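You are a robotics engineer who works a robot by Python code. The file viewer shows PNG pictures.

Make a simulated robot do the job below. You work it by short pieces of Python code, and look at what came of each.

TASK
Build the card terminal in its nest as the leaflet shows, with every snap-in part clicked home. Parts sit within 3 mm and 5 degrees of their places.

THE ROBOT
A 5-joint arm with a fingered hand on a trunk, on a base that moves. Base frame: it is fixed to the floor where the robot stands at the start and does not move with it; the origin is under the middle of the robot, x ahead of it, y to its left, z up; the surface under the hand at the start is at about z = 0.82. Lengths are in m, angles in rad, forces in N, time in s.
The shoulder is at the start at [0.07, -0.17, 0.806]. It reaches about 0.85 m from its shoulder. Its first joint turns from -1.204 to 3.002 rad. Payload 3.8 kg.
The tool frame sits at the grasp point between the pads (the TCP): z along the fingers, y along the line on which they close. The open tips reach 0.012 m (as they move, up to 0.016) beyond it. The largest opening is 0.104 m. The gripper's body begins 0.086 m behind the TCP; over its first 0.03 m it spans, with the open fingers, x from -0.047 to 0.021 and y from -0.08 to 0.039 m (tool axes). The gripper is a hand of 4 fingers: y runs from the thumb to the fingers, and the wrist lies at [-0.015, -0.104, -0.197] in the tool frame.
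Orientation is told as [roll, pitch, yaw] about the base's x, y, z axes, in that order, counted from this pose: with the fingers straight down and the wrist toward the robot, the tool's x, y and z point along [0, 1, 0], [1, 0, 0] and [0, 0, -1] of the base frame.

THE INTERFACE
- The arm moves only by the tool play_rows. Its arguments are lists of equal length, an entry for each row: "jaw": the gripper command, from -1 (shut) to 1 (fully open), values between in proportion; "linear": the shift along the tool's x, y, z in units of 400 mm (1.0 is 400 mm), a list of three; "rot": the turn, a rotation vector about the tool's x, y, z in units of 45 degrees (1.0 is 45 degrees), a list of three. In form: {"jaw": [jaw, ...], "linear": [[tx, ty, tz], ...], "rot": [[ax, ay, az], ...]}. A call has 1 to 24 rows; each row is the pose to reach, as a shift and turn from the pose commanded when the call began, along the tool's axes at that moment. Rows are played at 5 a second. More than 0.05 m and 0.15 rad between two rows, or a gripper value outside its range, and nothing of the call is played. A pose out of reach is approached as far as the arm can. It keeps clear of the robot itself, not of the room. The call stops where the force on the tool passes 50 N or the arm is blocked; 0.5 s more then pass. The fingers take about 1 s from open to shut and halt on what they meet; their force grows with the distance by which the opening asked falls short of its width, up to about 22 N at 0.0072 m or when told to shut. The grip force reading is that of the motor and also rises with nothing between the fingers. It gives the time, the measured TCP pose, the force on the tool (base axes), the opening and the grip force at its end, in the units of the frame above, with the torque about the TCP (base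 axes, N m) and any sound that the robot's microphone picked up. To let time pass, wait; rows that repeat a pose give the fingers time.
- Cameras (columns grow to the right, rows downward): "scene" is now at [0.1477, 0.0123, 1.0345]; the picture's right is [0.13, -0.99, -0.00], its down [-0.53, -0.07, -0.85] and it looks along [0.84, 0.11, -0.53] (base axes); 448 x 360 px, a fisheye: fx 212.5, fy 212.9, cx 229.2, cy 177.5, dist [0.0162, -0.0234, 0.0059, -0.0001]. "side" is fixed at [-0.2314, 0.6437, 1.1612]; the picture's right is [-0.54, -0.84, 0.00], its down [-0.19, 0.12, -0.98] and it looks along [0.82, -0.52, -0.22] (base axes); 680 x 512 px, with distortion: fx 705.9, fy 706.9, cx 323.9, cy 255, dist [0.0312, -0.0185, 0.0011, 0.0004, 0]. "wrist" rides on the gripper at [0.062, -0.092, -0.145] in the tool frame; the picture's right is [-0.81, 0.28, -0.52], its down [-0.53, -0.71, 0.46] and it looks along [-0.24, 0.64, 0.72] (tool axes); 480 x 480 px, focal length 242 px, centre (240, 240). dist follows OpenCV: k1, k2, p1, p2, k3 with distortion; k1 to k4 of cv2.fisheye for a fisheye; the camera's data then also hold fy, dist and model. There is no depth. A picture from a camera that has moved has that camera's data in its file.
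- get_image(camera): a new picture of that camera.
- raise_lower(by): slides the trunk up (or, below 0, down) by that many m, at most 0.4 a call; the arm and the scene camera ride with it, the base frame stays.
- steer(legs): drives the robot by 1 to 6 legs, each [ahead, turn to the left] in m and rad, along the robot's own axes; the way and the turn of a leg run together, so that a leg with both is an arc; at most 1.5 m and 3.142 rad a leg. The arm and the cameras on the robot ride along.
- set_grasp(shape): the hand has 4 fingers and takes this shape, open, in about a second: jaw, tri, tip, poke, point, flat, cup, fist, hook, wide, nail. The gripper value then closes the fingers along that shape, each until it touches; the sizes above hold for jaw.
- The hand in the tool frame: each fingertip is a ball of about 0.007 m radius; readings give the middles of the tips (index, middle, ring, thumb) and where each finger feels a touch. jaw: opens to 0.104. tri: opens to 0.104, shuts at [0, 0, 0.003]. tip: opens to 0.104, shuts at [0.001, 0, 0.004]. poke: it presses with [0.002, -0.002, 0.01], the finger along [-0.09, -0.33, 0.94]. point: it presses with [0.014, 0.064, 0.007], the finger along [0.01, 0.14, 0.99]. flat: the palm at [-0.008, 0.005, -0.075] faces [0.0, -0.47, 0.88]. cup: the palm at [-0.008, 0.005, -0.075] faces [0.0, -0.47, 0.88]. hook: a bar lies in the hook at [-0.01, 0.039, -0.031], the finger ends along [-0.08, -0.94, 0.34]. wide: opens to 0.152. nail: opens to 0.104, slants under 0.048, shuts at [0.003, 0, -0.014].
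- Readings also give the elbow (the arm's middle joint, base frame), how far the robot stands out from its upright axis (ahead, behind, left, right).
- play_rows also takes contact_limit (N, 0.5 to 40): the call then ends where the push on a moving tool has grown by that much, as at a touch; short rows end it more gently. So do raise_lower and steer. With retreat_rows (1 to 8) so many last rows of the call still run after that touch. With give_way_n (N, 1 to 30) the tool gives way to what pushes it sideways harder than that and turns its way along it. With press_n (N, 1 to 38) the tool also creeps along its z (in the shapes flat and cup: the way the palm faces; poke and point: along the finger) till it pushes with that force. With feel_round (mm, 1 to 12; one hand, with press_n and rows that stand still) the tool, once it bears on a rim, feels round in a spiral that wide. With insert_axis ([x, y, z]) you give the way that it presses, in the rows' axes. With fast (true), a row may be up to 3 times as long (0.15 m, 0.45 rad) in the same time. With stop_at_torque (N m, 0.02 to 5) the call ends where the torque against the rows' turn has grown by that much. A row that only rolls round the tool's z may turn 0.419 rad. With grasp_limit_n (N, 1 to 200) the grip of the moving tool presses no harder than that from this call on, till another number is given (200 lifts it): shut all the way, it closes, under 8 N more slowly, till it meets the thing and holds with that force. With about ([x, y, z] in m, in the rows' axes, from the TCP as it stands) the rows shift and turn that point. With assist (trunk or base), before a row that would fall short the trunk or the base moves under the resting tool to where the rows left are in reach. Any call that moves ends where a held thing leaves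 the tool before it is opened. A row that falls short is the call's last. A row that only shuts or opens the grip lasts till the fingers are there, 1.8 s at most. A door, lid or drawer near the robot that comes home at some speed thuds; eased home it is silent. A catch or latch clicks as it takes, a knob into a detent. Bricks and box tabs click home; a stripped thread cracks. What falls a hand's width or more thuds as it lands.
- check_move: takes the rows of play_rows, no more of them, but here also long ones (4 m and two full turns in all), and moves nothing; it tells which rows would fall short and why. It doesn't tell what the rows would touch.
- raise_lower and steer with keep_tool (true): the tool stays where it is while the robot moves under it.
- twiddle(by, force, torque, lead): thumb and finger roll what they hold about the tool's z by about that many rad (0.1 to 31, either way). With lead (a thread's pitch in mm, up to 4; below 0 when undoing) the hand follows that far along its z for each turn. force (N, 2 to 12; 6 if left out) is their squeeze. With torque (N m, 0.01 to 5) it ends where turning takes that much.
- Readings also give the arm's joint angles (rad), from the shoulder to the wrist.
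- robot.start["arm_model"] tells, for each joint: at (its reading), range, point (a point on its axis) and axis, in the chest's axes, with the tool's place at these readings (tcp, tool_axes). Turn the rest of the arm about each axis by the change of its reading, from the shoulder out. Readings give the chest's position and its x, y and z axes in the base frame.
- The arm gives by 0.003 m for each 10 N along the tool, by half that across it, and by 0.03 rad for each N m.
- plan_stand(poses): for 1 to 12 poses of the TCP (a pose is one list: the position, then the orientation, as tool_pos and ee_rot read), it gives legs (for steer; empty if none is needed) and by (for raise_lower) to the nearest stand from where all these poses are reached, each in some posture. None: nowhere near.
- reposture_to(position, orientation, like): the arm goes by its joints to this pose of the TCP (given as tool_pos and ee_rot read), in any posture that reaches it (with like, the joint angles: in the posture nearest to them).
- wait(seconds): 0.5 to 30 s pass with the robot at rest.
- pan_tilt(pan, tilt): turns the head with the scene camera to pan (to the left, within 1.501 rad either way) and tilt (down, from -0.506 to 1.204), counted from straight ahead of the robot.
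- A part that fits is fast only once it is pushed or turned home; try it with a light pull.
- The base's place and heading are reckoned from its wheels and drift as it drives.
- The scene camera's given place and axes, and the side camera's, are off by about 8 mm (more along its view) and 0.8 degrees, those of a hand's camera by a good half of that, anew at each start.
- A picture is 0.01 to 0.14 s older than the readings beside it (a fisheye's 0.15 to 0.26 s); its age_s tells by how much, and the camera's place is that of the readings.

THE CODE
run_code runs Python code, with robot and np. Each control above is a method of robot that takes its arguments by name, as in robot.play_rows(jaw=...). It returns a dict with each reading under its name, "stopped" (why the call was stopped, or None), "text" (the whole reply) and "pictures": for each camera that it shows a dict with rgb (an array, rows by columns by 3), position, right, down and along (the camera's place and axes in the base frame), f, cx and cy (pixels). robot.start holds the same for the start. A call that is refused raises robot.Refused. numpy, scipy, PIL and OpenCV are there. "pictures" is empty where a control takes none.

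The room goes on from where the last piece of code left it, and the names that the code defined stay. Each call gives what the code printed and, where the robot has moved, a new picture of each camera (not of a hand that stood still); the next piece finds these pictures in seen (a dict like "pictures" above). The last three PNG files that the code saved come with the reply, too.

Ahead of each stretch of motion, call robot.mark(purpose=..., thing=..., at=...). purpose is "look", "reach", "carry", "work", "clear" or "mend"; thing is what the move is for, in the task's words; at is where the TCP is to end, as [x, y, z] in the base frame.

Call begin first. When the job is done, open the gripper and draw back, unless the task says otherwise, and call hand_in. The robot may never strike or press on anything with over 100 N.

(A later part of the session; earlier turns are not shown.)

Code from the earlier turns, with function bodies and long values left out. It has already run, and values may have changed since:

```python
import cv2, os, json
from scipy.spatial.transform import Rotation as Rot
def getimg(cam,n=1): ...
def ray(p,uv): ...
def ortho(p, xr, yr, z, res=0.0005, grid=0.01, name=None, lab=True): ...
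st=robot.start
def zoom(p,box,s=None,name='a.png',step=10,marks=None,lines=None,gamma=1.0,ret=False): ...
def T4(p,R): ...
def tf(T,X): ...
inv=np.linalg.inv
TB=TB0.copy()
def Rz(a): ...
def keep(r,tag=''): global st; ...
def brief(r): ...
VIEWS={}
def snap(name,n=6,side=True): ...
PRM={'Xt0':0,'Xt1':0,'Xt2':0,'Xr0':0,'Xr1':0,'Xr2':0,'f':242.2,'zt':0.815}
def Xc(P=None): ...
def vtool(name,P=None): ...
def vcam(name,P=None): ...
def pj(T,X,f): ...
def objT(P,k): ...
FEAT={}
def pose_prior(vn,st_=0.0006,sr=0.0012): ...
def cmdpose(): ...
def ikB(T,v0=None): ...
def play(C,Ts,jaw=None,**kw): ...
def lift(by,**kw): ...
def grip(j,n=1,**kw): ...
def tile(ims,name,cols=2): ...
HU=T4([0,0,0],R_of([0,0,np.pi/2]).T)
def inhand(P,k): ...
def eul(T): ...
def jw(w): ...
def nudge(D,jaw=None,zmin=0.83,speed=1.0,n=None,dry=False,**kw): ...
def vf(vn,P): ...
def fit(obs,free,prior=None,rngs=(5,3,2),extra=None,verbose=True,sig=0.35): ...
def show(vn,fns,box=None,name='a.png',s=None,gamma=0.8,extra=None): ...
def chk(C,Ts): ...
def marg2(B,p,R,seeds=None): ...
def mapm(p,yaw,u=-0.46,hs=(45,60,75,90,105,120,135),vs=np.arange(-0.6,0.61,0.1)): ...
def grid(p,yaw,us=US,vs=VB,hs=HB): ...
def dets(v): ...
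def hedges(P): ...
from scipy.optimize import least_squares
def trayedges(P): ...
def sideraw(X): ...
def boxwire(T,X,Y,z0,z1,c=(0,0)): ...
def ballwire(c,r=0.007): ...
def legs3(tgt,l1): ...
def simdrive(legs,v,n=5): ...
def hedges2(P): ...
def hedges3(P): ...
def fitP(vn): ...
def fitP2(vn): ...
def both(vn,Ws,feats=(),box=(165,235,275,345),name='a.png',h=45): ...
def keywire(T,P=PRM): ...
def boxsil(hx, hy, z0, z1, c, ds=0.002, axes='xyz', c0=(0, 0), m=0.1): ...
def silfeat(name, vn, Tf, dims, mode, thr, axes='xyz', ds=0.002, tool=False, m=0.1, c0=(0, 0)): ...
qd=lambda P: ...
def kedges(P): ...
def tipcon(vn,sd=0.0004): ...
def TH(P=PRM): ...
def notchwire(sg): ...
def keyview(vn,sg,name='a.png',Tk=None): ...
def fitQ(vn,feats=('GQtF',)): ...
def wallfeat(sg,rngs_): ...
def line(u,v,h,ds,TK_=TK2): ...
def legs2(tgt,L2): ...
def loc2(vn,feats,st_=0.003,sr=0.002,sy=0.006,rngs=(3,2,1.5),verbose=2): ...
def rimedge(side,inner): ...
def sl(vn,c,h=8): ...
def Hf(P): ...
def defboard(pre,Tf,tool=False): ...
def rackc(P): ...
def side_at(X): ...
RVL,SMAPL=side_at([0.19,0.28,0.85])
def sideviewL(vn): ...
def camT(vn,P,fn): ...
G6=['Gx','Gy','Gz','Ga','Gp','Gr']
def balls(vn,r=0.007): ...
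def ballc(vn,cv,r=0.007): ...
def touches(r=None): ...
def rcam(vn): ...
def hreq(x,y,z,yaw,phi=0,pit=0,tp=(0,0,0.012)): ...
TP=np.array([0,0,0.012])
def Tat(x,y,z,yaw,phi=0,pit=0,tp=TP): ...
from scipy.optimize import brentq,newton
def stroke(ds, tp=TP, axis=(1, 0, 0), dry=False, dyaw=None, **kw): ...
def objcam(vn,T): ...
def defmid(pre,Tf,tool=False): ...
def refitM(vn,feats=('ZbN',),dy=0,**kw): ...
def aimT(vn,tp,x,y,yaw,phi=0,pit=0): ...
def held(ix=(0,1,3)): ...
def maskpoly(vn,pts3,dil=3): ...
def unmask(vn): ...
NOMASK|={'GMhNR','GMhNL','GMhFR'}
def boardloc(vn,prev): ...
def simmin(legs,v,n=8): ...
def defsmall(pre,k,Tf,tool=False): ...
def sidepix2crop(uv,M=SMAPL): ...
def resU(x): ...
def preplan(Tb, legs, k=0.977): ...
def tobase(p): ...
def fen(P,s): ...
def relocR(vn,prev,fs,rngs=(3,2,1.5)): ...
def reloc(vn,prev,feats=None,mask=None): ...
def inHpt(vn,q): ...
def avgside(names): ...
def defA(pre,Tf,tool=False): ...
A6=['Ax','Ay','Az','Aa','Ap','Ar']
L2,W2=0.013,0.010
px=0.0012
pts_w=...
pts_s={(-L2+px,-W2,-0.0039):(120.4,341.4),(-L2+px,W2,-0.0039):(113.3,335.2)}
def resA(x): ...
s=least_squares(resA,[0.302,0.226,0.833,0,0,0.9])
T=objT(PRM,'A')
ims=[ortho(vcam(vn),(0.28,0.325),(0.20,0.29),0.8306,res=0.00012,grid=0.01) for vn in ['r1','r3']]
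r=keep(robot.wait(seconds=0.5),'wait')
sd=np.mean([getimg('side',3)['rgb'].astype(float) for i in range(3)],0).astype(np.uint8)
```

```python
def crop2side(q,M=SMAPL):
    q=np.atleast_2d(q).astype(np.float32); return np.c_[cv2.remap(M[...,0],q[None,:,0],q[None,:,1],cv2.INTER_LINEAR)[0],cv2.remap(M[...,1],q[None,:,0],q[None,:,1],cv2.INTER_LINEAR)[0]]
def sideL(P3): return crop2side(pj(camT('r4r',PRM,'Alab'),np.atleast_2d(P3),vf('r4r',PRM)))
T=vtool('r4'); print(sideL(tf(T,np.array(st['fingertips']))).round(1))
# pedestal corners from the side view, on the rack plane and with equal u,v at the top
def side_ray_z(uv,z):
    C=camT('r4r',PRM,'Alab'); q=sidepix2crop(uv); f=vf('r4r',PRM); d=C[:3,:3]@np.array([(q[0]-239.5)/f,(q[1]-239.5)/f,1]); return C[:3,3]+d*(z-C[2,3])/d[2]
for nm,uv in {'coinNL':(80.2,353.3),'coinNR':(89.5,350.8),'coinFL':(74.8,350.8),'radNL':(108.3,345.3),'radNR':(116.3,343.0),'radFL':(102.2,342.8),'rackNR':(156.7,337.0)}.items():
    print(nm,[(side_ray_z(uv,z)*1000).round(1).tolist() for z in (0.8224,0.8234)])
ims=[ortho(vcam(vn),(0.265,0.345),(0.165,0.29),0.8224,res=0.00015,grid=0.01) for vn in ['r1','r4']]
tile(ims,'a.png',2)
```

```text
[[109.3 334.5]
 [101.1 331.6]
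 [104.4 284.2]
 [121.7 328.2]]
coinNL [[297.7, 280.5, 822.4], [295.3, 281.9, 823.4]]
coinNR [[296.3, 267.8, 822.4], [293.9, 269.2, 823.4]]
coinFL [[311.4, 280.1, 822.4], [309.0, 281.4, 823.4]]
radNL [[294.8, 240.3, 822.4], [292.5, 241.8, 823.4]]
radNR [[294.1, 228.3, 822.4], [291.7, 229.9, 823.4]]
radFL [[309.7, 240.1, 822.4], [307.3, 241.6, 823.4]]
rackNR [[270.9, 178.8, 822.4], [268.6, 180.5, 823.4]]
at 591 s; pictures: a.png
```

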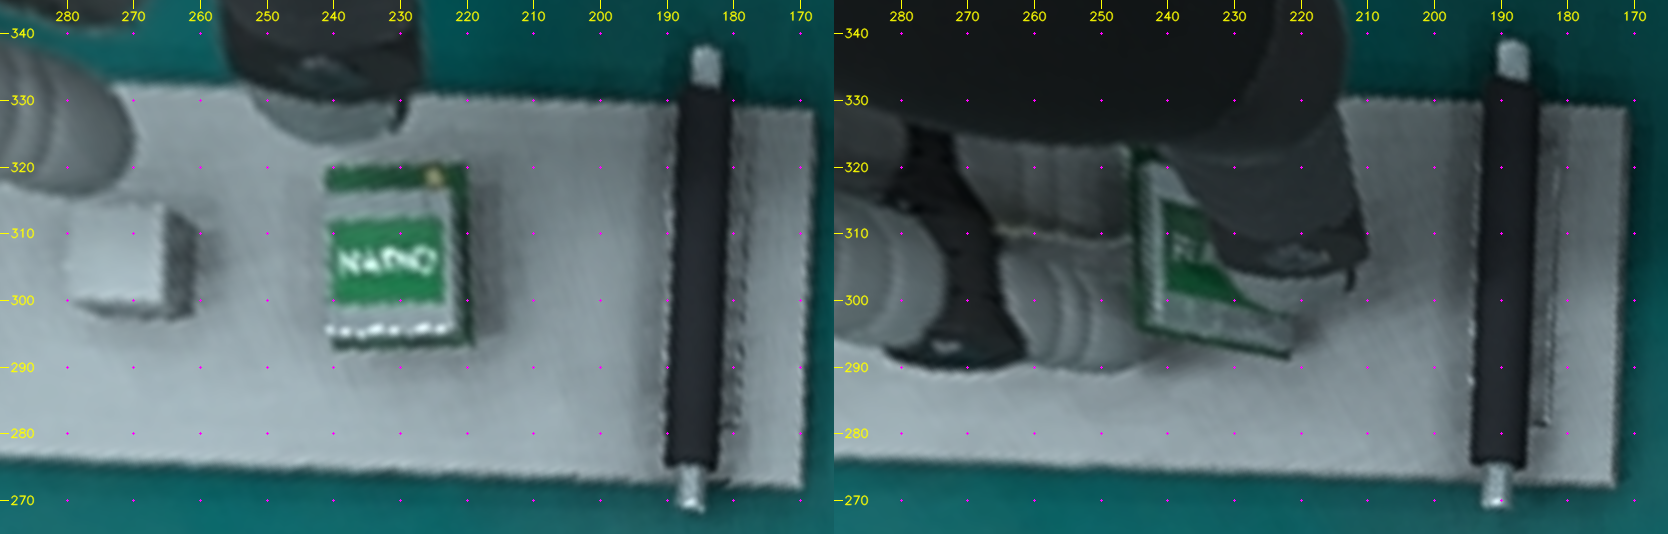

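```python
robot.mark(purpose='mend',thing='radio module',at=[0.70,0.41,0.846])
ds=[(0,0.0012*i,0.001*i) for i in range(1,5)]
stroke(ds,tp=np.array([0,-0.008,0.007]),dry=True)
stroke(ds,tp=np.array([0,-0.008,0.007]),contact_limit=4); print(touches(),st['fingertips'])
snap('r5',n=8); sideviewL('r5')
zoom(VIEWS['r5']['side'],(70,315,160,360),name='b.png',gamma=0.8)
zoom(VIEWS['r5'],(190,255,270,335),name='a.png',gamma=0.8,s=12)
```

```text
roll deg [-0.3 -0.5 -0.7 -1. ] every row is in reach
roll deg [-0.3 -0.5 -0.7 -1. ] every row is in reach
t 592.2 stop None | tcp [297.3 234.1 846.1] rpy [ 0.17 -2.41 91.76] | F [-0.1, 0.0, -0.1] M [0.01, -0.04, -0.01] | w 0.012 gf 0.0 | base [-406.6  177.8] 59.86 chest 1.1858
   >> joints allow a turn about the tool's z of: [0.0, 0.0]
[None, None, None, None] [[0.0096, 0.0125, 0.0037], [-0.0091, 0.0124, 0.0037], [-0.0248, -0.0067, -0.0564], [0.0001, -0.0151, 0.0025]]
at 592 s; pictures: scene, wrist, side, b.png, a.png
```

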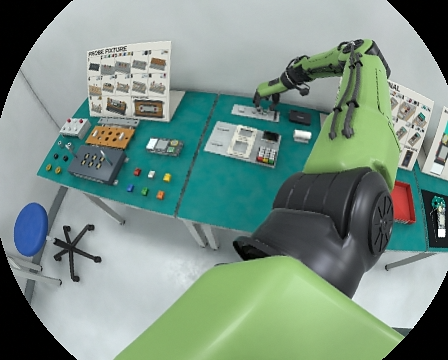

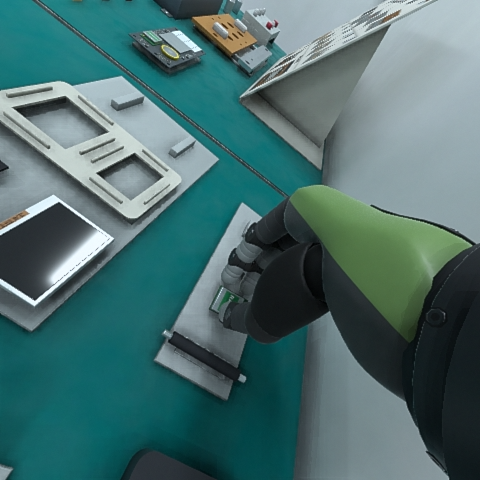

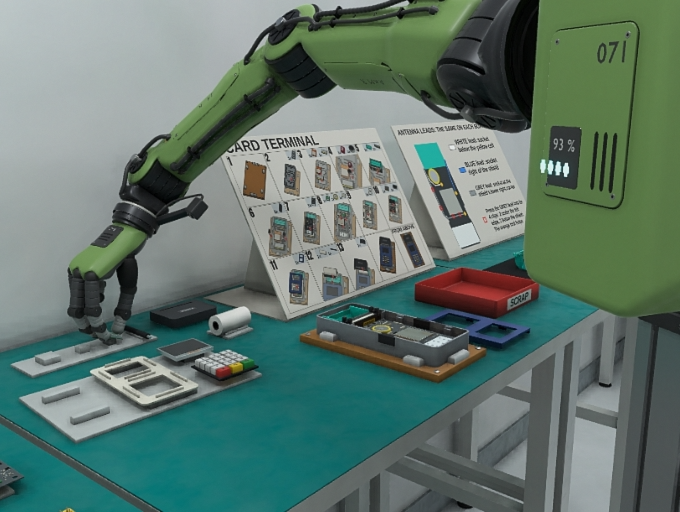

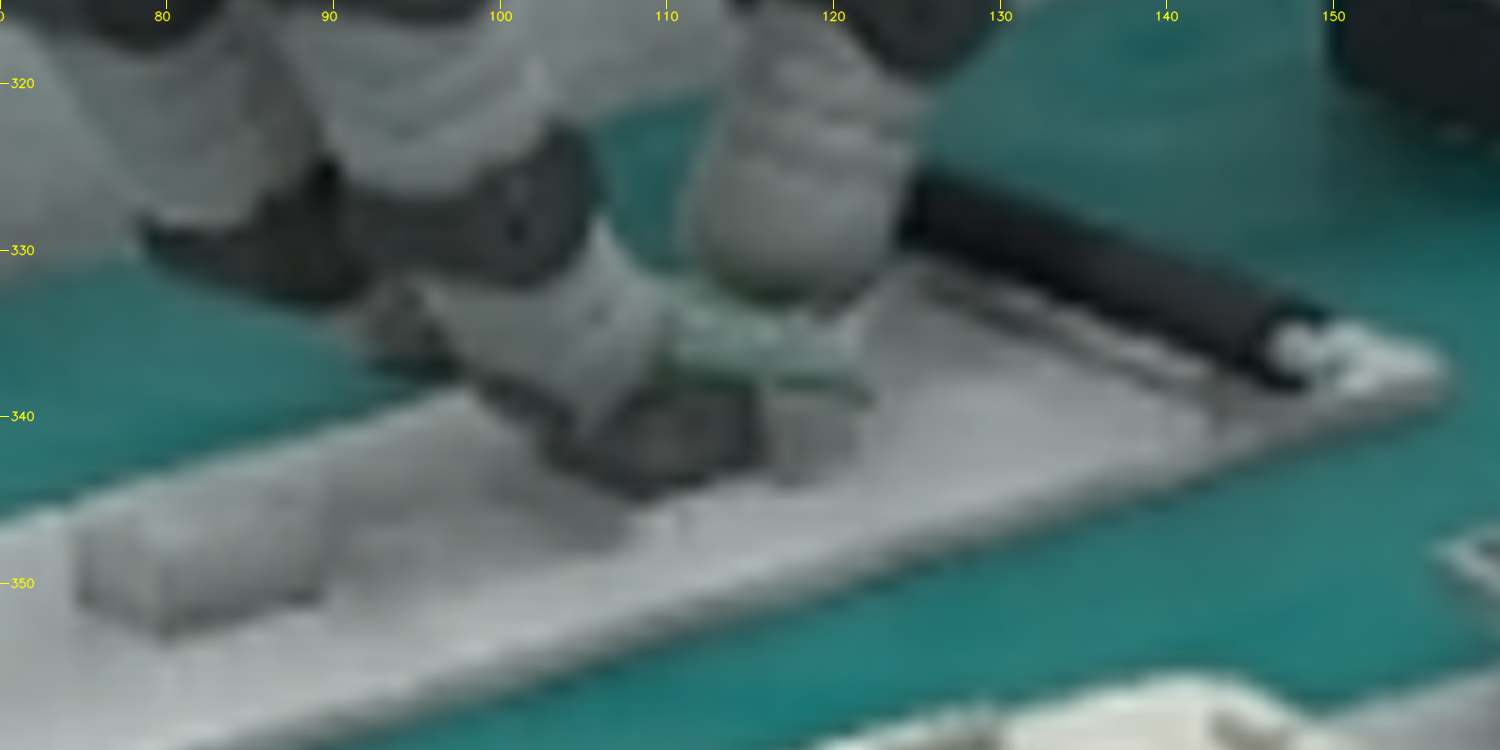

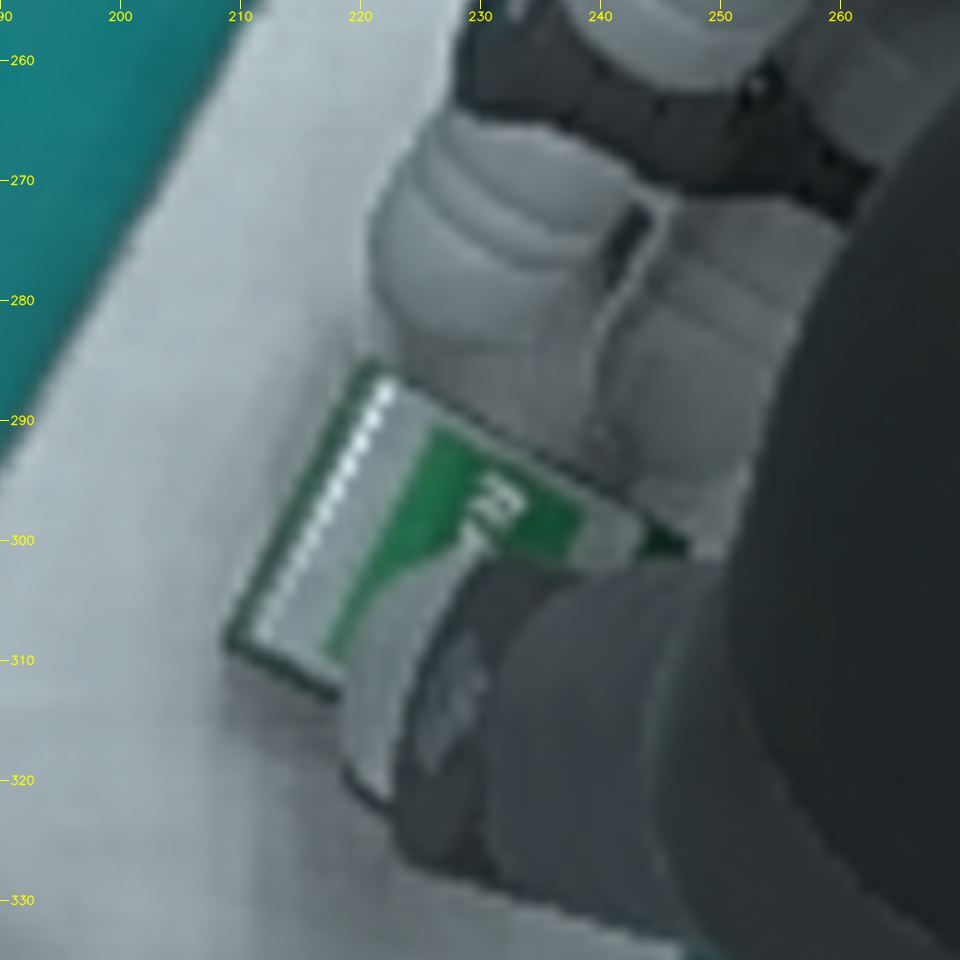

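```python
defA('GA',lambda P: inhand(P,'G'),True)
NOMASK.update(['GAlab']+['GA'+a+s for a in 'pc' for s in 'FLNR']) if isinstance(NOMASK,set) else NOMASK.extend(['GAlab']+['GA'+a+s for a in 'pc' for s in 'FLNR'])
# calibrate the radio's corner model on the flat close view n5 (corners picked by eye)
cal={'pNL':(173.3,403.6),'pFL':(213.6,420.6),'pFR':(200.8,467.3),'pNR':(155.4,451.0),'cNL':(177.2,406.3),'cFL':(209.0,420.0),'cFR':(196.3,463.2),'cNR':(160.2,450.4),'lNL':(182.3,411.8),'lFL':(201.6,420.0),'lFR':(190.0,457.6),'lNR':(168.5,450.0)}
c=vcam('n5'); T0=T4([0.3017,0.2315,0.8346],Rz(np.radians(-2.2))); RC={}
for k,uv in cal.items():
    d=ray(c,uv)[0]; z=0.8346-(0.0027 if k in('pNL','pFL','pFR') else 0.0039 if k=='pNR' else 0); X=c['position']+d*(z-c['position'][2])/d[2]; RC[k]=tf(inv(T0),X); print(k,(RC[k]*1000).round(2))
```

```text
pNL [-11.4    9.99  -2.7 ]
pFL [14.63  9.89 -2.7 ]
pFR [ 14.82 -10.02  -2.7 ]
pNR [-10.79  -9.98  -3.9 ]
cNL [-9.72  9.34  0.  ]
cFL [10.46  9.12  0.  ]
cFR [10.42 -9.03  0.  ]
cNR [-9.93 -9.04  0.  ]
lNL [-5.95  7.99  0.  ]
lFL [6.19 7.88 0.  ]
lFR [ 6.2  -7.87  0.  ]
lNR [-5.99 -7.91  0.  ]
at 592 s; pictures: none, as the robot has not moved
```

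```python
PRM.update({'Al':0.0121,'Aw':0.0158,'Apx':0.0016,'AL':0.026,'AW':0.020})
RC={'pNL':(-0.0114,0.010,-0.0027),'pFL':(0.0146,0.010,-0.0027),'pFR':(0.0146,-0.01,-0.0027),'pNR':(-0.0114,-0.010,-0.0039),'cNL':(-0.01,0.009,0),'cFL':(0.0102,0.009,0),'cNR':(-0.01,-0.009,0),'lNL':(-0.00605,0.0079,0),'lFL':(0.00605,0.0079,0),'lNR':(-0.00605,-0.0079,0)}
def fitcorn(cw,x0,prior=None):
    def res(x):
        P=dict(PRM); P.update(zip(G6,x)); T=inhand(P,'G'); r=[]
        for k,uv in cw.items(): r+=list((pj(Xc(),tf(T,np.array([RC[k]])),PRM['f'])[0]-uv)/0.3)
        for k,(m,s_) in (prior or {}).items(): r.append((P[k]-m)/s_)
        return r
    s=least_squares(res,x0); PRM.update(zip(G6,s.x)); sd=np.sqrt(np.diag(np.linalg.pinv(s.jac.T@s.jac)))
    print(eul(objT(PRM,'G')),'sd',(sd[:3]*1000).round(2),np.degrees(sd[3:]).round(1),'rms %.2f'%(0.3*np.sqrt(np.mean(s.fun**2))))
cw={'pNL':(220.3,284.4),'pFL':(247.6,300.0),'pNR':(208.3,308.8),'cNL':(222.3,286.5),'cNR':(211.3,307.6),'lNL':(226.3,290.3),'lFL':(238.8,297.6),'lNR':(217.0,309.7)}
fitcorn(cw,[0,-0.006,-0.009,0,0,0.3])
show('r5',['GAlab']+['GAp'+s for s in 'FLNR']+['GAc'+s for s in 'FLNR'],name='a.png',box=(198,270,258,330),s=16)
T=inhand(PRM,'G')
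for q in [(0,-0.009,0),(0,0.009,0),(0,-0.001,-0.0039)]: print(q,(tf(T,np.array(q))*1000).round(1))
relocR('r5','r4',['ZtL','ZtF','YtF','YtL','YbN','FtL','FfL','FfR','FtR'])
print('flat top / rack in tool z',(tf(inv(vtool('r5')),np.array([[0.302,0.225,0.8346],[0.302,0.225,0.8224]]))*1000).round(1))
```

```text
[  0.08  -5.39 -10.37] mm [18.09 -2.1  -0.2 ] deg sd [0.55 0.78 1.51] [0.7 1.5 2. ] rms 0.26
(0, -0.009, 0) [ -0.2 -13.9  13.2]
(0, 0.009, 0) [-0.   3.2  7.6]
(0, -0.001, -0.0039) [-0.2 -5.1 14.4]
r5:ZtL 30/30 0.09 | r5:ZtF 30/30 0.13 | r5:YtF 8/36 0.17 | r5:YtL 4/12 0.07 | r5:YbN 35/36 0.20 | r5:FtL 21/22 0.32 | r5:FfL 8/8 0.16 | r5:FfR 8/8 0.12 | r5:FtR 19/22 0.16
r5.t0=3.70(0.08)  r5.t1=-2.15(0.25)  r5.t2=-0.77(0.24)  r5.r0=0.06(0.06)  r5.r1=0.05(0.09)  r5.r2=0.07(0.06)
flat top / rack in tool z [[-0.8 -7.4 10.5]
 [-0.9 -7.9 22.6]]
at 592 s; pictures: a.png
```

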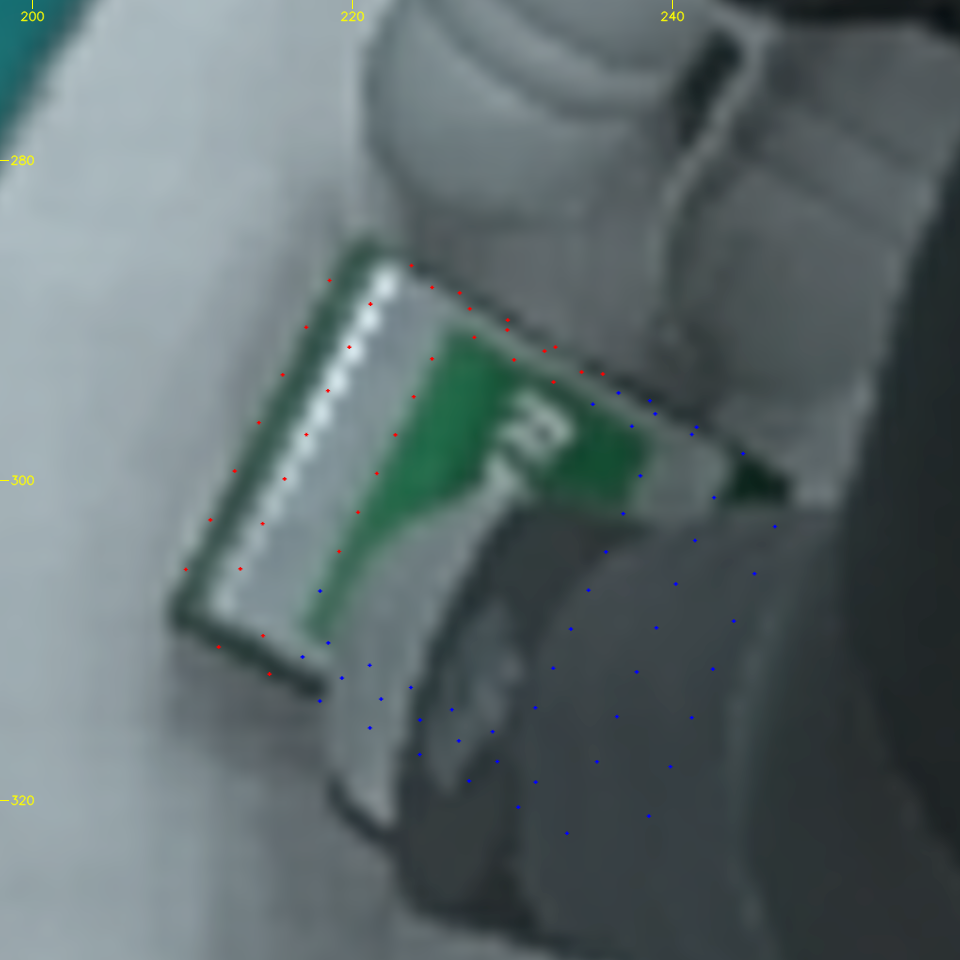

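```python
def circ_side(P3,r):
    C=camT('r4r',PRM,'Alab'); d=P3-C[:3,3]; d/=np.linalg.norm(d); e1=np.cross(d,[0,0,1]); e1/=np.linalg.norm(e1); e2=np.cross(d,e1); t=np.linspace(0,2*np.pi,40)
    return sideL(P3+r*(np.cos(t)[:,None]*e1+np.sin(t)[:,None]*e2))
ims=[]
for vn in ['n5','o3','r2','r5']:
    T=vtool(vn); tp_=tf(T,np.array(VIEWS[vn]['st']['fingertips'])); c=sideL(tp_[3])[0]
    ims.append(zoom(VIEWS[vn]['side'],(int(c[0])-36,int(c[1])-14,int(c[0])+18,int(c[1])+20),s=16,name=None,ret=True,gamma=0.8,lines=[circ_side(tp_[3],0.007),circ_side(tp_[0],0.007)]))
    print(vn,VIEWS[vn]['st']['tool_pos'][2],(T[:3,3]*1000).round(1),c.round(1))
tile(ims,'a.png',2)
```

```text
n5 0.8365 [307.9 317.8 835.3] [ 68.8 347.2]
o3 0.8371 [303.6 265.2 836. ] [104.  340.8]
r2 0.8517 [300.1 227.9 853.2] [121.1 320. ]
r5 0.8453 [301.  231.9 845.4] [119.4 325.9]
at 592 s; pictures: a.png
```

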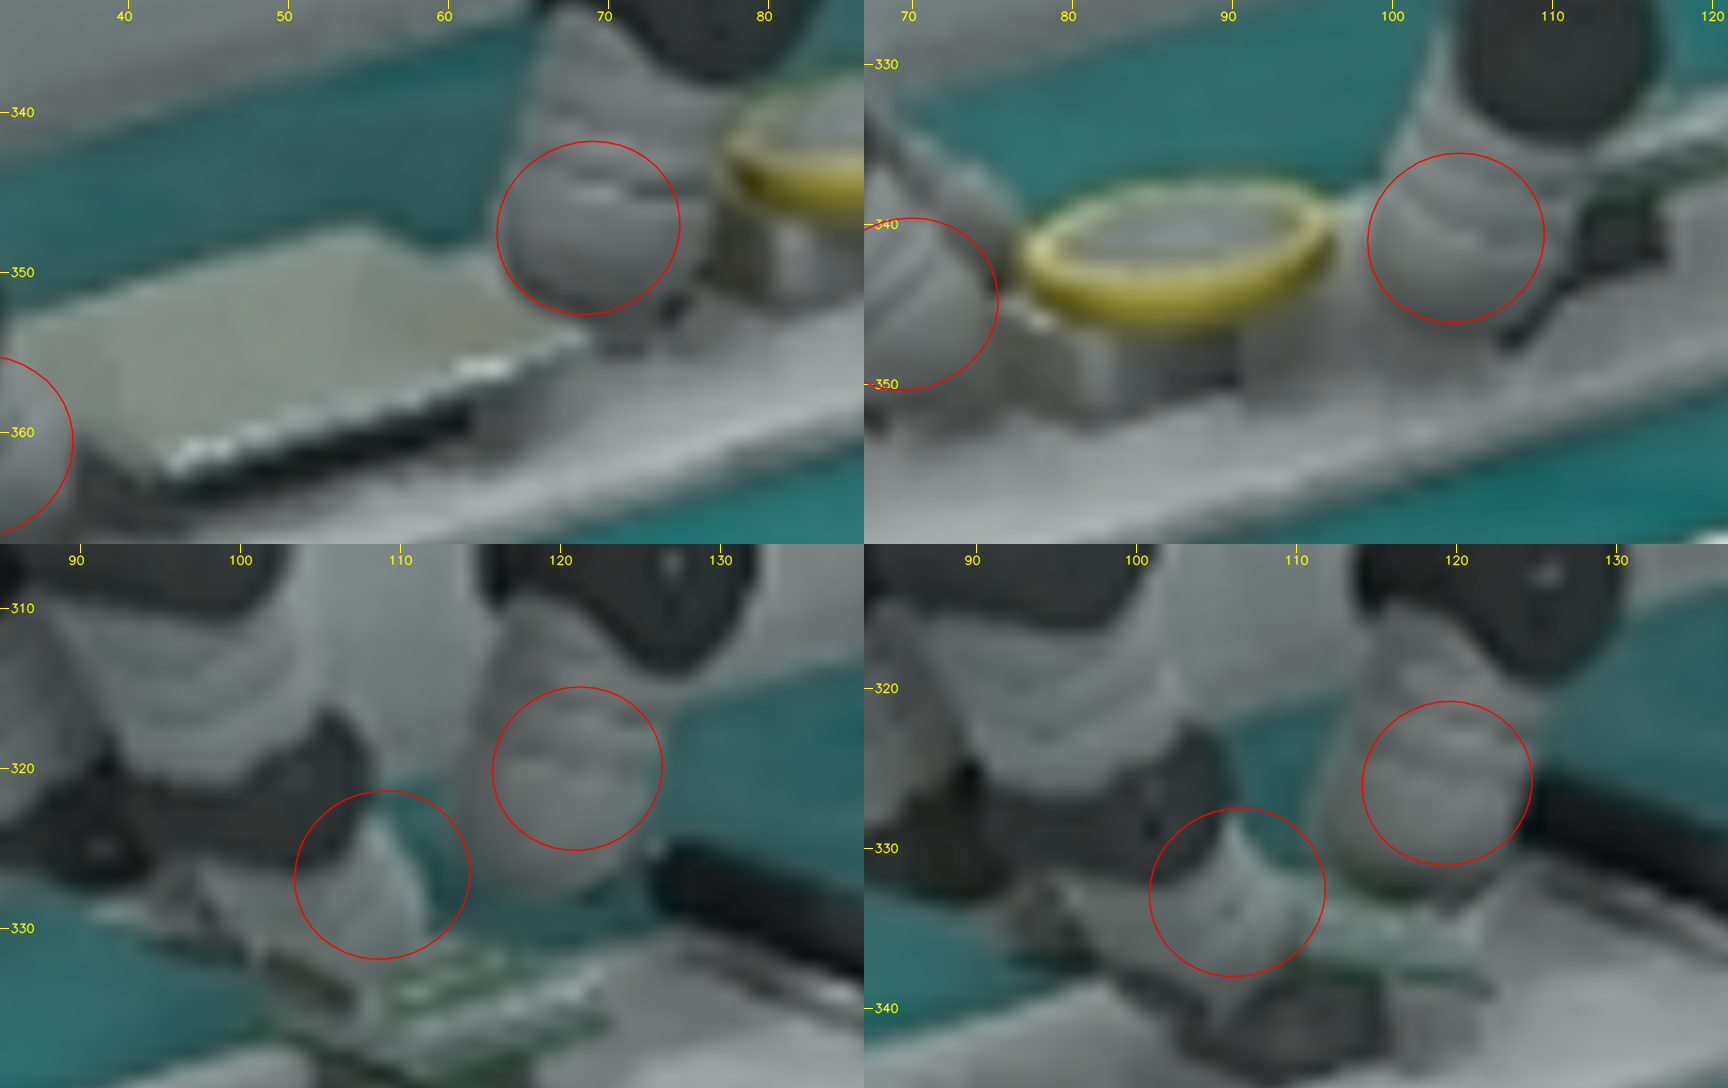

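```python
def stroke(ds,tp=TP,axis=(1,0,0),dry=False,dyaw=None,jaw=None,**kw):
    # ds: list of bench shifts (dx,dy,dz) of tool point tp from its commanded place; the hand rolls about `axis` (tool) to keep the trunk still
    C=cmdpose(); Tb0=TB@C; vc=ikB(C); p0=tf(Tb0,tp); Ts=[]; a=0.0; As=[]
    for i,d in enumerate(ds):
        Ry=Rz(np.radians(dyaw[i])) if dyaw is not None else np.eye(3)
        def Tof(a):
            R=Ry@Tb0[:3,:3]@Rot.from_rotvec(np.array(axis,float)*a).as_matrix(); return T4(p0+np.array(d)-R@tp,R)
        a=newton(lambda a: ikB(inv(TB)@Tof(a),vc)[5]-vc[5],a,x1=a+1e-3,tol=1e-6); As.append(a); Ts.append(inv(TB)@Tof(a))
    print('roll deg',np.degrees(As).round(1),chk(C,Ts[:24]))
    if dry: return
    r=play(C,Ts,jaw,**kw); brief(r); return r
stroke([(0,0,0.0008),(0,0,0.0015),(0,0,0.0015),(0,0,0.0015)],tp=np.array([0,-0.014,0.009]),jaw=jw(0.021)); print(touches(),st['fingertips'])
snap('r6',n=8); sideviewL('r6')
a=zoom(VIEWS['r5']['side'],(90,315,135,350),name=None,gamma=0.8,s=19,ret=True); b_=zoom(VIEWS['r6']['side'],(90,315,135,350),name=None,gamma=0.8,s=19,ret=True); tile([a,b_],'b.png')
zoom(VIEWS['r6'],(190,255,270,335),name='a.png',gamma=0.8,s=12)
```

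```text
roll deg [-0.5 -1.  -1.  -1. ] every row is in reach
t 593.4 stop None | tcp [297.  233.8 848. ] rpy [-0.   -3.61 91.87] | F [0.4, -0.5, -0.2] M [-0.02, 0.0, -0.01] | w 0.0195 gf 0.2 | base [-406.7  177.7] 59.86 chest 1.1858
   >> mean force: [0.14, 0.15, -0.2]
   >> joints allow a turn about the tool's z of: [0.0, 0.0]
[None, None, None, None] [[0.0078, 0.0167, 0.0043], [-0.0094, 0.0179, 0.004], [-0.0248, -0.0067, -0.0564], [0.0002, -0.0176, 0.0028]]
at 593 s; pictures: scene, wrist, side, b.png, a.png
```

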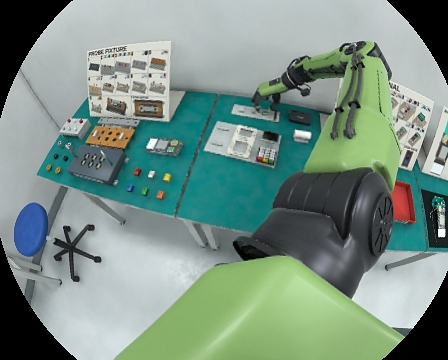

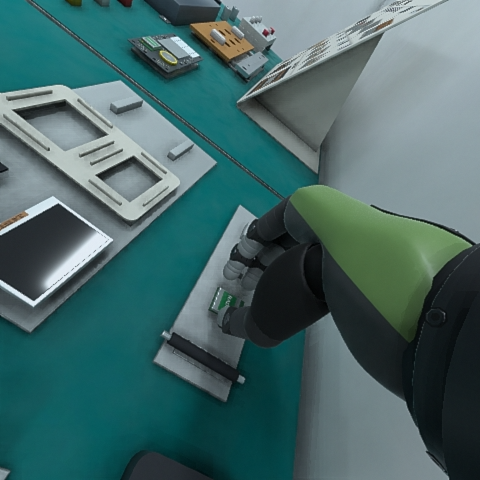

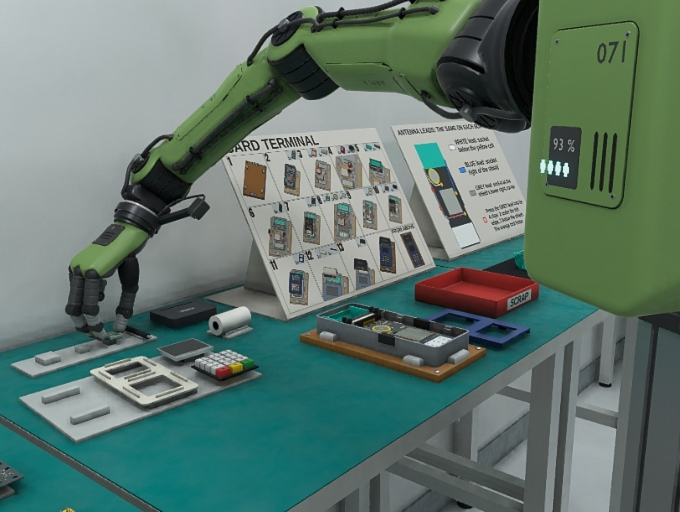

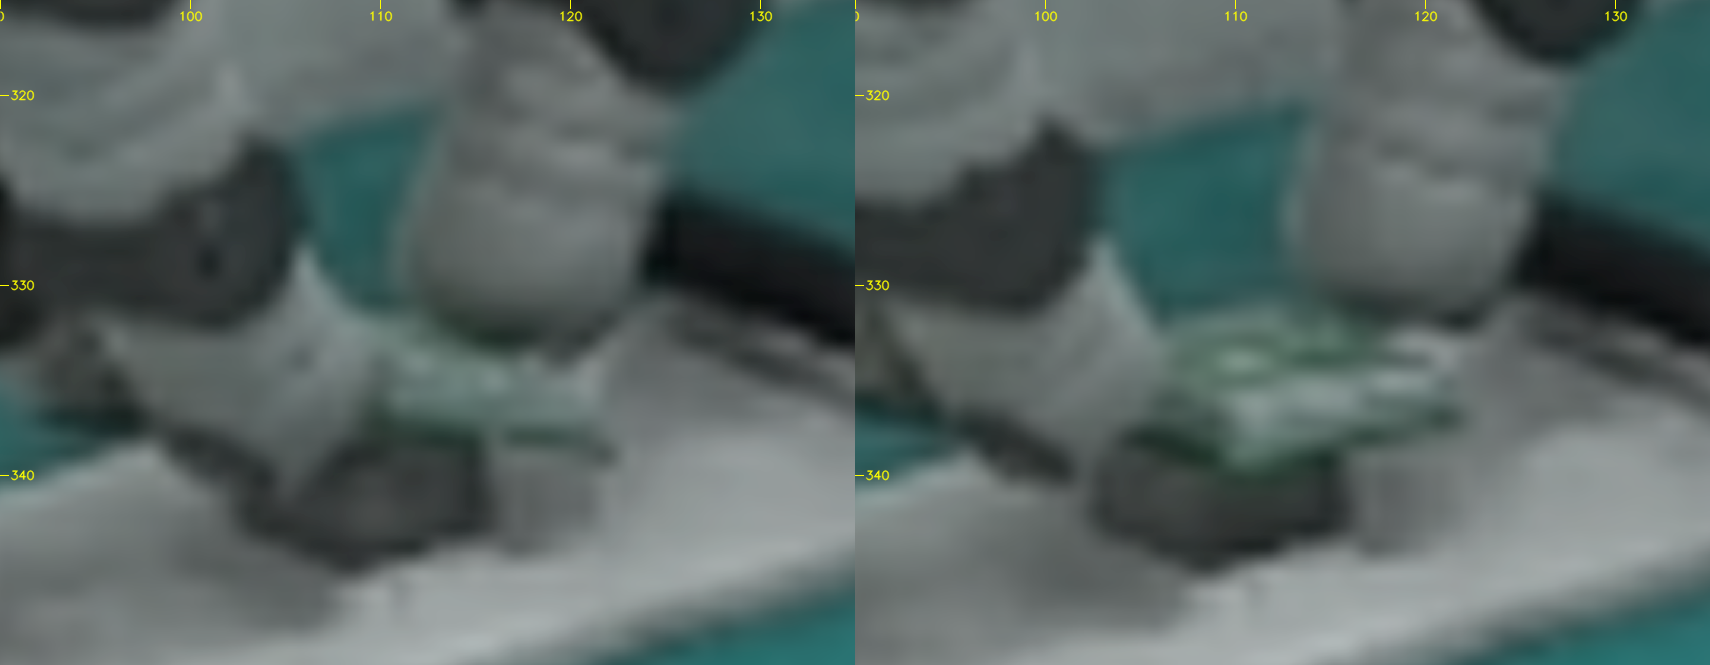

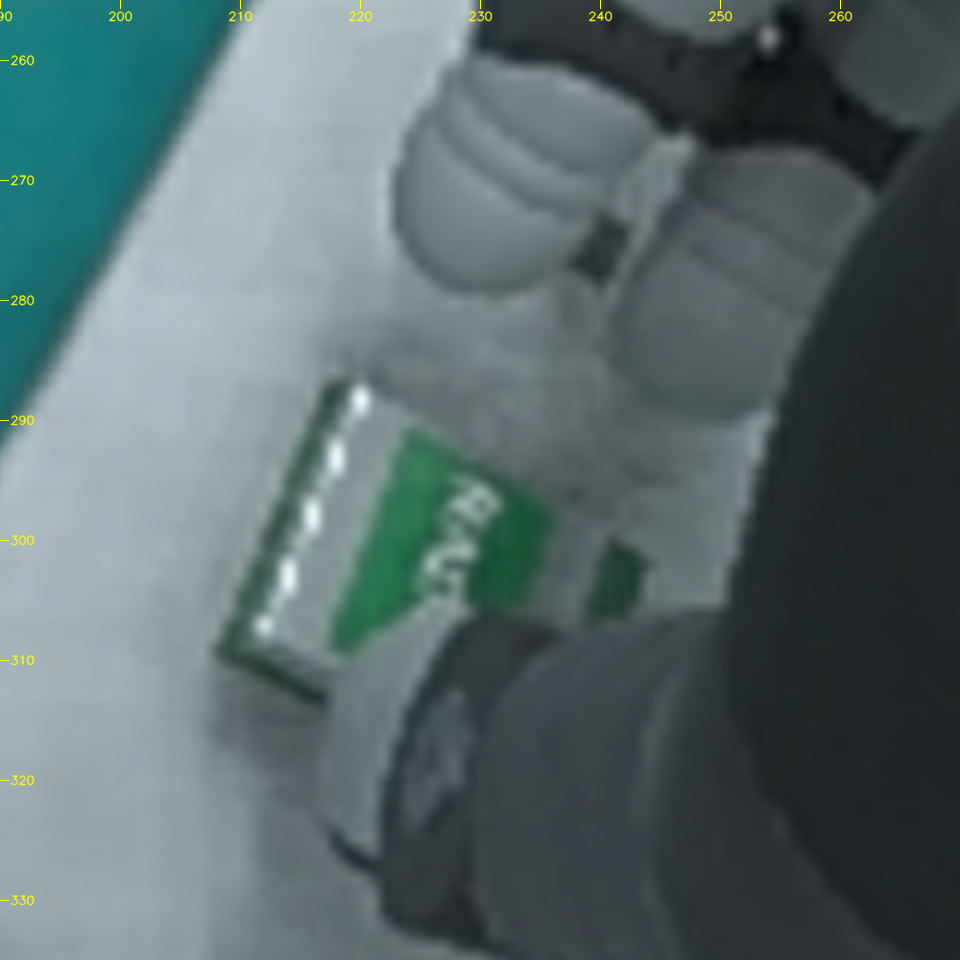

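```python
cw={'pNL':(217.2,286.6),'pFL':(244.0,301.6),'pNR':(207.8,309.4),'cNL':(220.3,287.0),'cNR':(211.4,308.6),'lNL':(224.0,290.6),'lFL':(236.5,297.6),'lNR':(217.2,309.6)}
fitcorn(cw,[0,-0.006,-0.009,0,0,0.0])
fitcorn(cw,[0,-0.006,-0.009,0,0,0.0],{'Gz':(-0.0095,0.0001)})
T=inhand(PRM,'G')
for q in [(0,-0.009,0),(0,0.009,0),(0,-0.001,-0.0039)]: print(q,(tf(T,np.array(q))*1000).round(1))
relocR('r6','r5',['ZtL','ZtF','YtF','YtL','YbN','FtL','FfL','FfR','FtR'])
print('flat top / rack in tool z',(tf(inv(vtool('r6')),np.array([[0.302,0.225,0.8346],[0.302,0.225,0.8224]]))*1000).round(1)); print(eul(vtool('r6')))
a=zoom(sd if False else avgside(['o6','o7','o8','o9','o10','o11','o12']),(95,322,130,348),name=None,gamma=0.8,s=24,ret=True); b_=zoom(getimg('side',8)['rgb'],(95,322,130,348),name=None,gamma=0.8,s=24,ret=True); tile([a,b_],'b.png')
```

```text
[ -0.6   -5.86 -10.72] mm [2.62 0.44 0.93] deg sd [0.66 0.93 1.82] [0.4 1.2 1.4] rms 0.28
[-1.03 -6.48 -9.5 ] mm [2.01 0.74 0.93] deg sd [0.09 0.12 0.1 ] [0.4 1.1 1.1] rms 0.28
(0, -0.009, 0) [  0.9 -15.5   9.8]
(0, 0.009, 0) [1.2 2.5 9.2]
(0, -0.001, -0.0039) [ 1.1 -7.3 13.4]
r6:ZtL 30/30 0.09 | r6:ZtF 30/30 0.14 | r6:YtF 8/36 0.23 | r6:YtL 5/12 0.09 | r6:YbN 36/36 0.26 | r6:FtL 21/22 0.34 | r6:FfL 8/8 0.13 | r6:FfR 8/8 0.14 | r6:FtR 19/22 0.15
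r6.t0=4.10(0.08)  r6.t1=-1.69(0.26)  r6.t2=-0.89(0.24)  r6.r0=0.04(0.06)  r6.r1=0.03(0.09)  r6.r2=0.03(0.06)
flat top / rack in tool z [[-0.7 -8.  12.1]
 [-0.7 -8.7 24.2]]
[301.08 232.14 847.15] mm [ 176.35   -0.03 -178.09] deg
at 593 s; pictures: b.png
```

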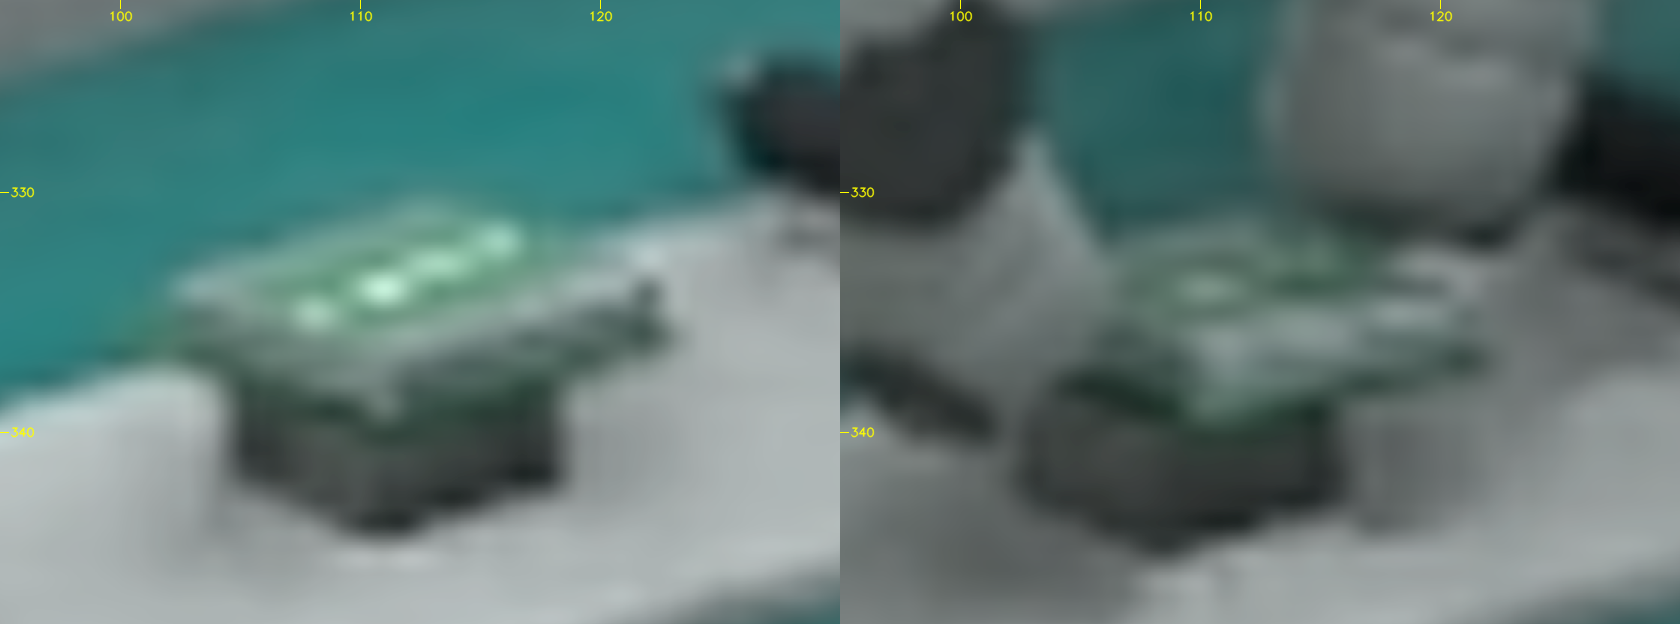

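```python
ds=[np.array([-0.0012,-0.0045,0.0010])*a for a in (0.35,0.7,1.0)]; ds[0][2]=0.001; ds[1][2]=0.001
stroke(ds,tp=np.array([0,-0.008,0.009]),axis=(0,0,1)); print(touches(),st['fingertips'])
snap('r7',n=8); sideviewL('r7')
relocR('r7','r6',['ZtL','ZtF','YtF','YtL','YbN','FtL','FfL','FfR','FtR']); print(eul(vtool('r7')))
for vn in ['r6','r7']: print([(tf(vtool(vn),np.array(q))*1000).round(2) for q in [(0,-0.01,0.0095),(0,0.01,0.0095)]])
zoom(VIEWS['r7']['side'],(90,315,135,350),name='b.png',gamma=0.8,s=19)
zoom(VIEWS['r7'],(190,255,270,335),name='a.png',gamma=0.8,s=12)
```

```text
roll deg [-1.1 -1.7 -2.2] every row is in reach
t 594.3 stop None | tcp [296.9 229.2 848.8] rpy [-0.17 -3.61 93.88] | F [-0.2, 0.0, 0.1] M [-0.03, -0.05, 0.0] | w 0.0195 gf 0.2 | base [-406.7  177.6] 59.86 chest 1.1858
   >> joints allow a turn about the tool's z of: [0.0, 0.0]
[None, None, None, None] [[0.0078, 0.0167, 0.0043], [-0.0094, 0.0179, 0.004], [-0.0248, -0.0067, -0.0564], [0.0002, -0.0176, 0.0028]]
r7:ZtL 30/30 0.09 | r7:ZtF 30/30 0.10 | r7:YtF 7/36 0.27 | r7:YtL 4/12 0.14 | r7:YbN 36/36 0.22 | r7:FtL 20/22 0.37 | r7:FfL 8/8 0.19 | r7:FfR 8/8 0.12 | r7:FtR 22/22 0.11
r7.t0=2.78(0.09)  r7.t1=-1.39(0.28)  r7.t2=-0.82(0.26)  r7.r0=0.06(0.07)  r7.r1=0.06(0.09)  r7.r2=-0.13(0.06)
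[299.65 227.83 848.02] mm [ 176.33    0.11 -176.26] deg
[array([301.39, 222.77, 837.03]), array([300.72, 242.72, 838.31])]
[array([300.28, 218.48, 837.9 ]), array([298.98, 238.4 , 839.18])]
at 594 s; pictures: scene, wrist, side, b.png, a.png
```

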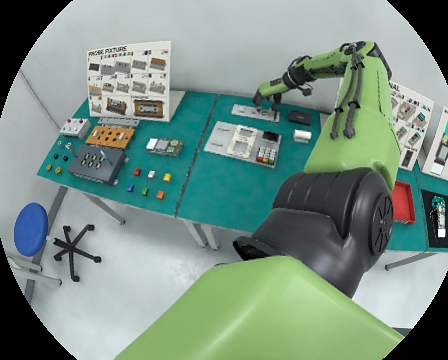

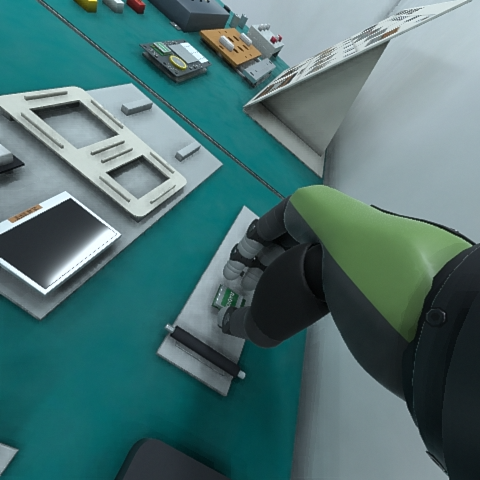

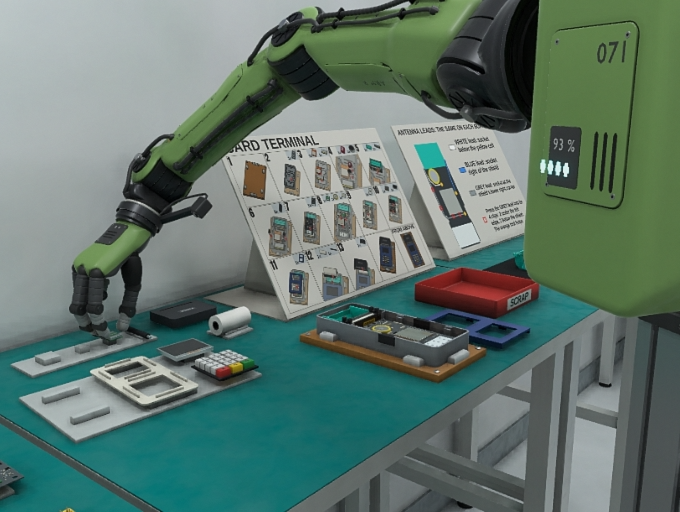

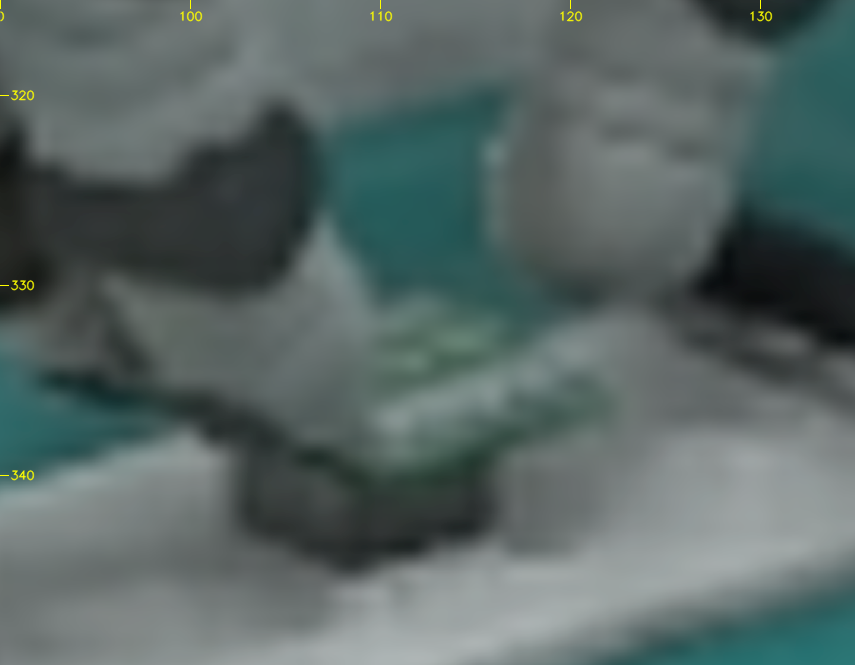

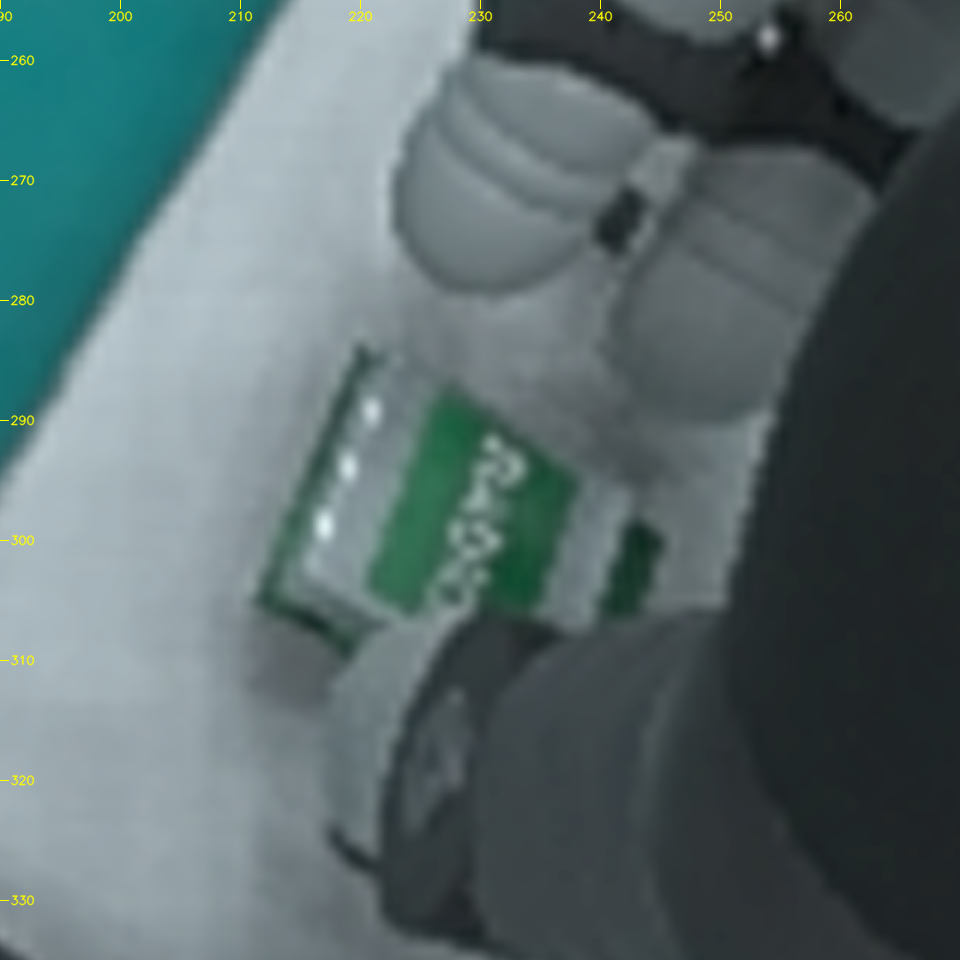

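```python
robot.mark(purpose='reach',thing='radio module',at=[0.70,0.41,0.848])
grip(-1,1,grasp_limit_n=3); print(touches())
r=keep(robot.wait(seconds=0.6),'wait'); print(touches(),r['grip_force'],r['gripper_width'],r['fingertips'],r['ft_force'])
snap('r8',n=8); sideviewL('r8')
zoom(VIEWS['r8']['side'],(90,315,135,350),name='b.png',gamma=0.8,s=19)
zoom(VIEWS['r8'],(190,255,270,335),name='a.png',gamma=0.8,s=12)
```

```text
t 595.4 stop None | tcp [297.  229.4 849.2] rpy [-0.23 -3.61 93.94] | F [0.6, 0.3, -0.1] M [-0.03, -0.02, 0.02] | w 0.0 gf 3.1 | base [-406.6  177.5] 59.86 chest 1.1858
   >> mean force: [-0.3, -0.11, 0.67]
   >> joints allow a turn about the tool's z of: [0.0, 0.0]
   tips [[0.0081, 0.0062, 0.0037], [-0.0081, 0.005, 0.0038], [-0.0248, -0.0067, -0.0564], [-0.0005, -0.0054, 0.003]]
[None, None, None, None]
[None, None, None, None] 3.2 0.0 [[0.0084, 0.0027, 0.004], [-0.0084, 0.004, 0.0026], [-0.0258, -0.0077, -0.06], [-0.0004, -0.0068, 0.0019]] [1.3, 0.2, -0.2]
at 596 s; pictures: scene, wrist, side, b.png, a.png
```

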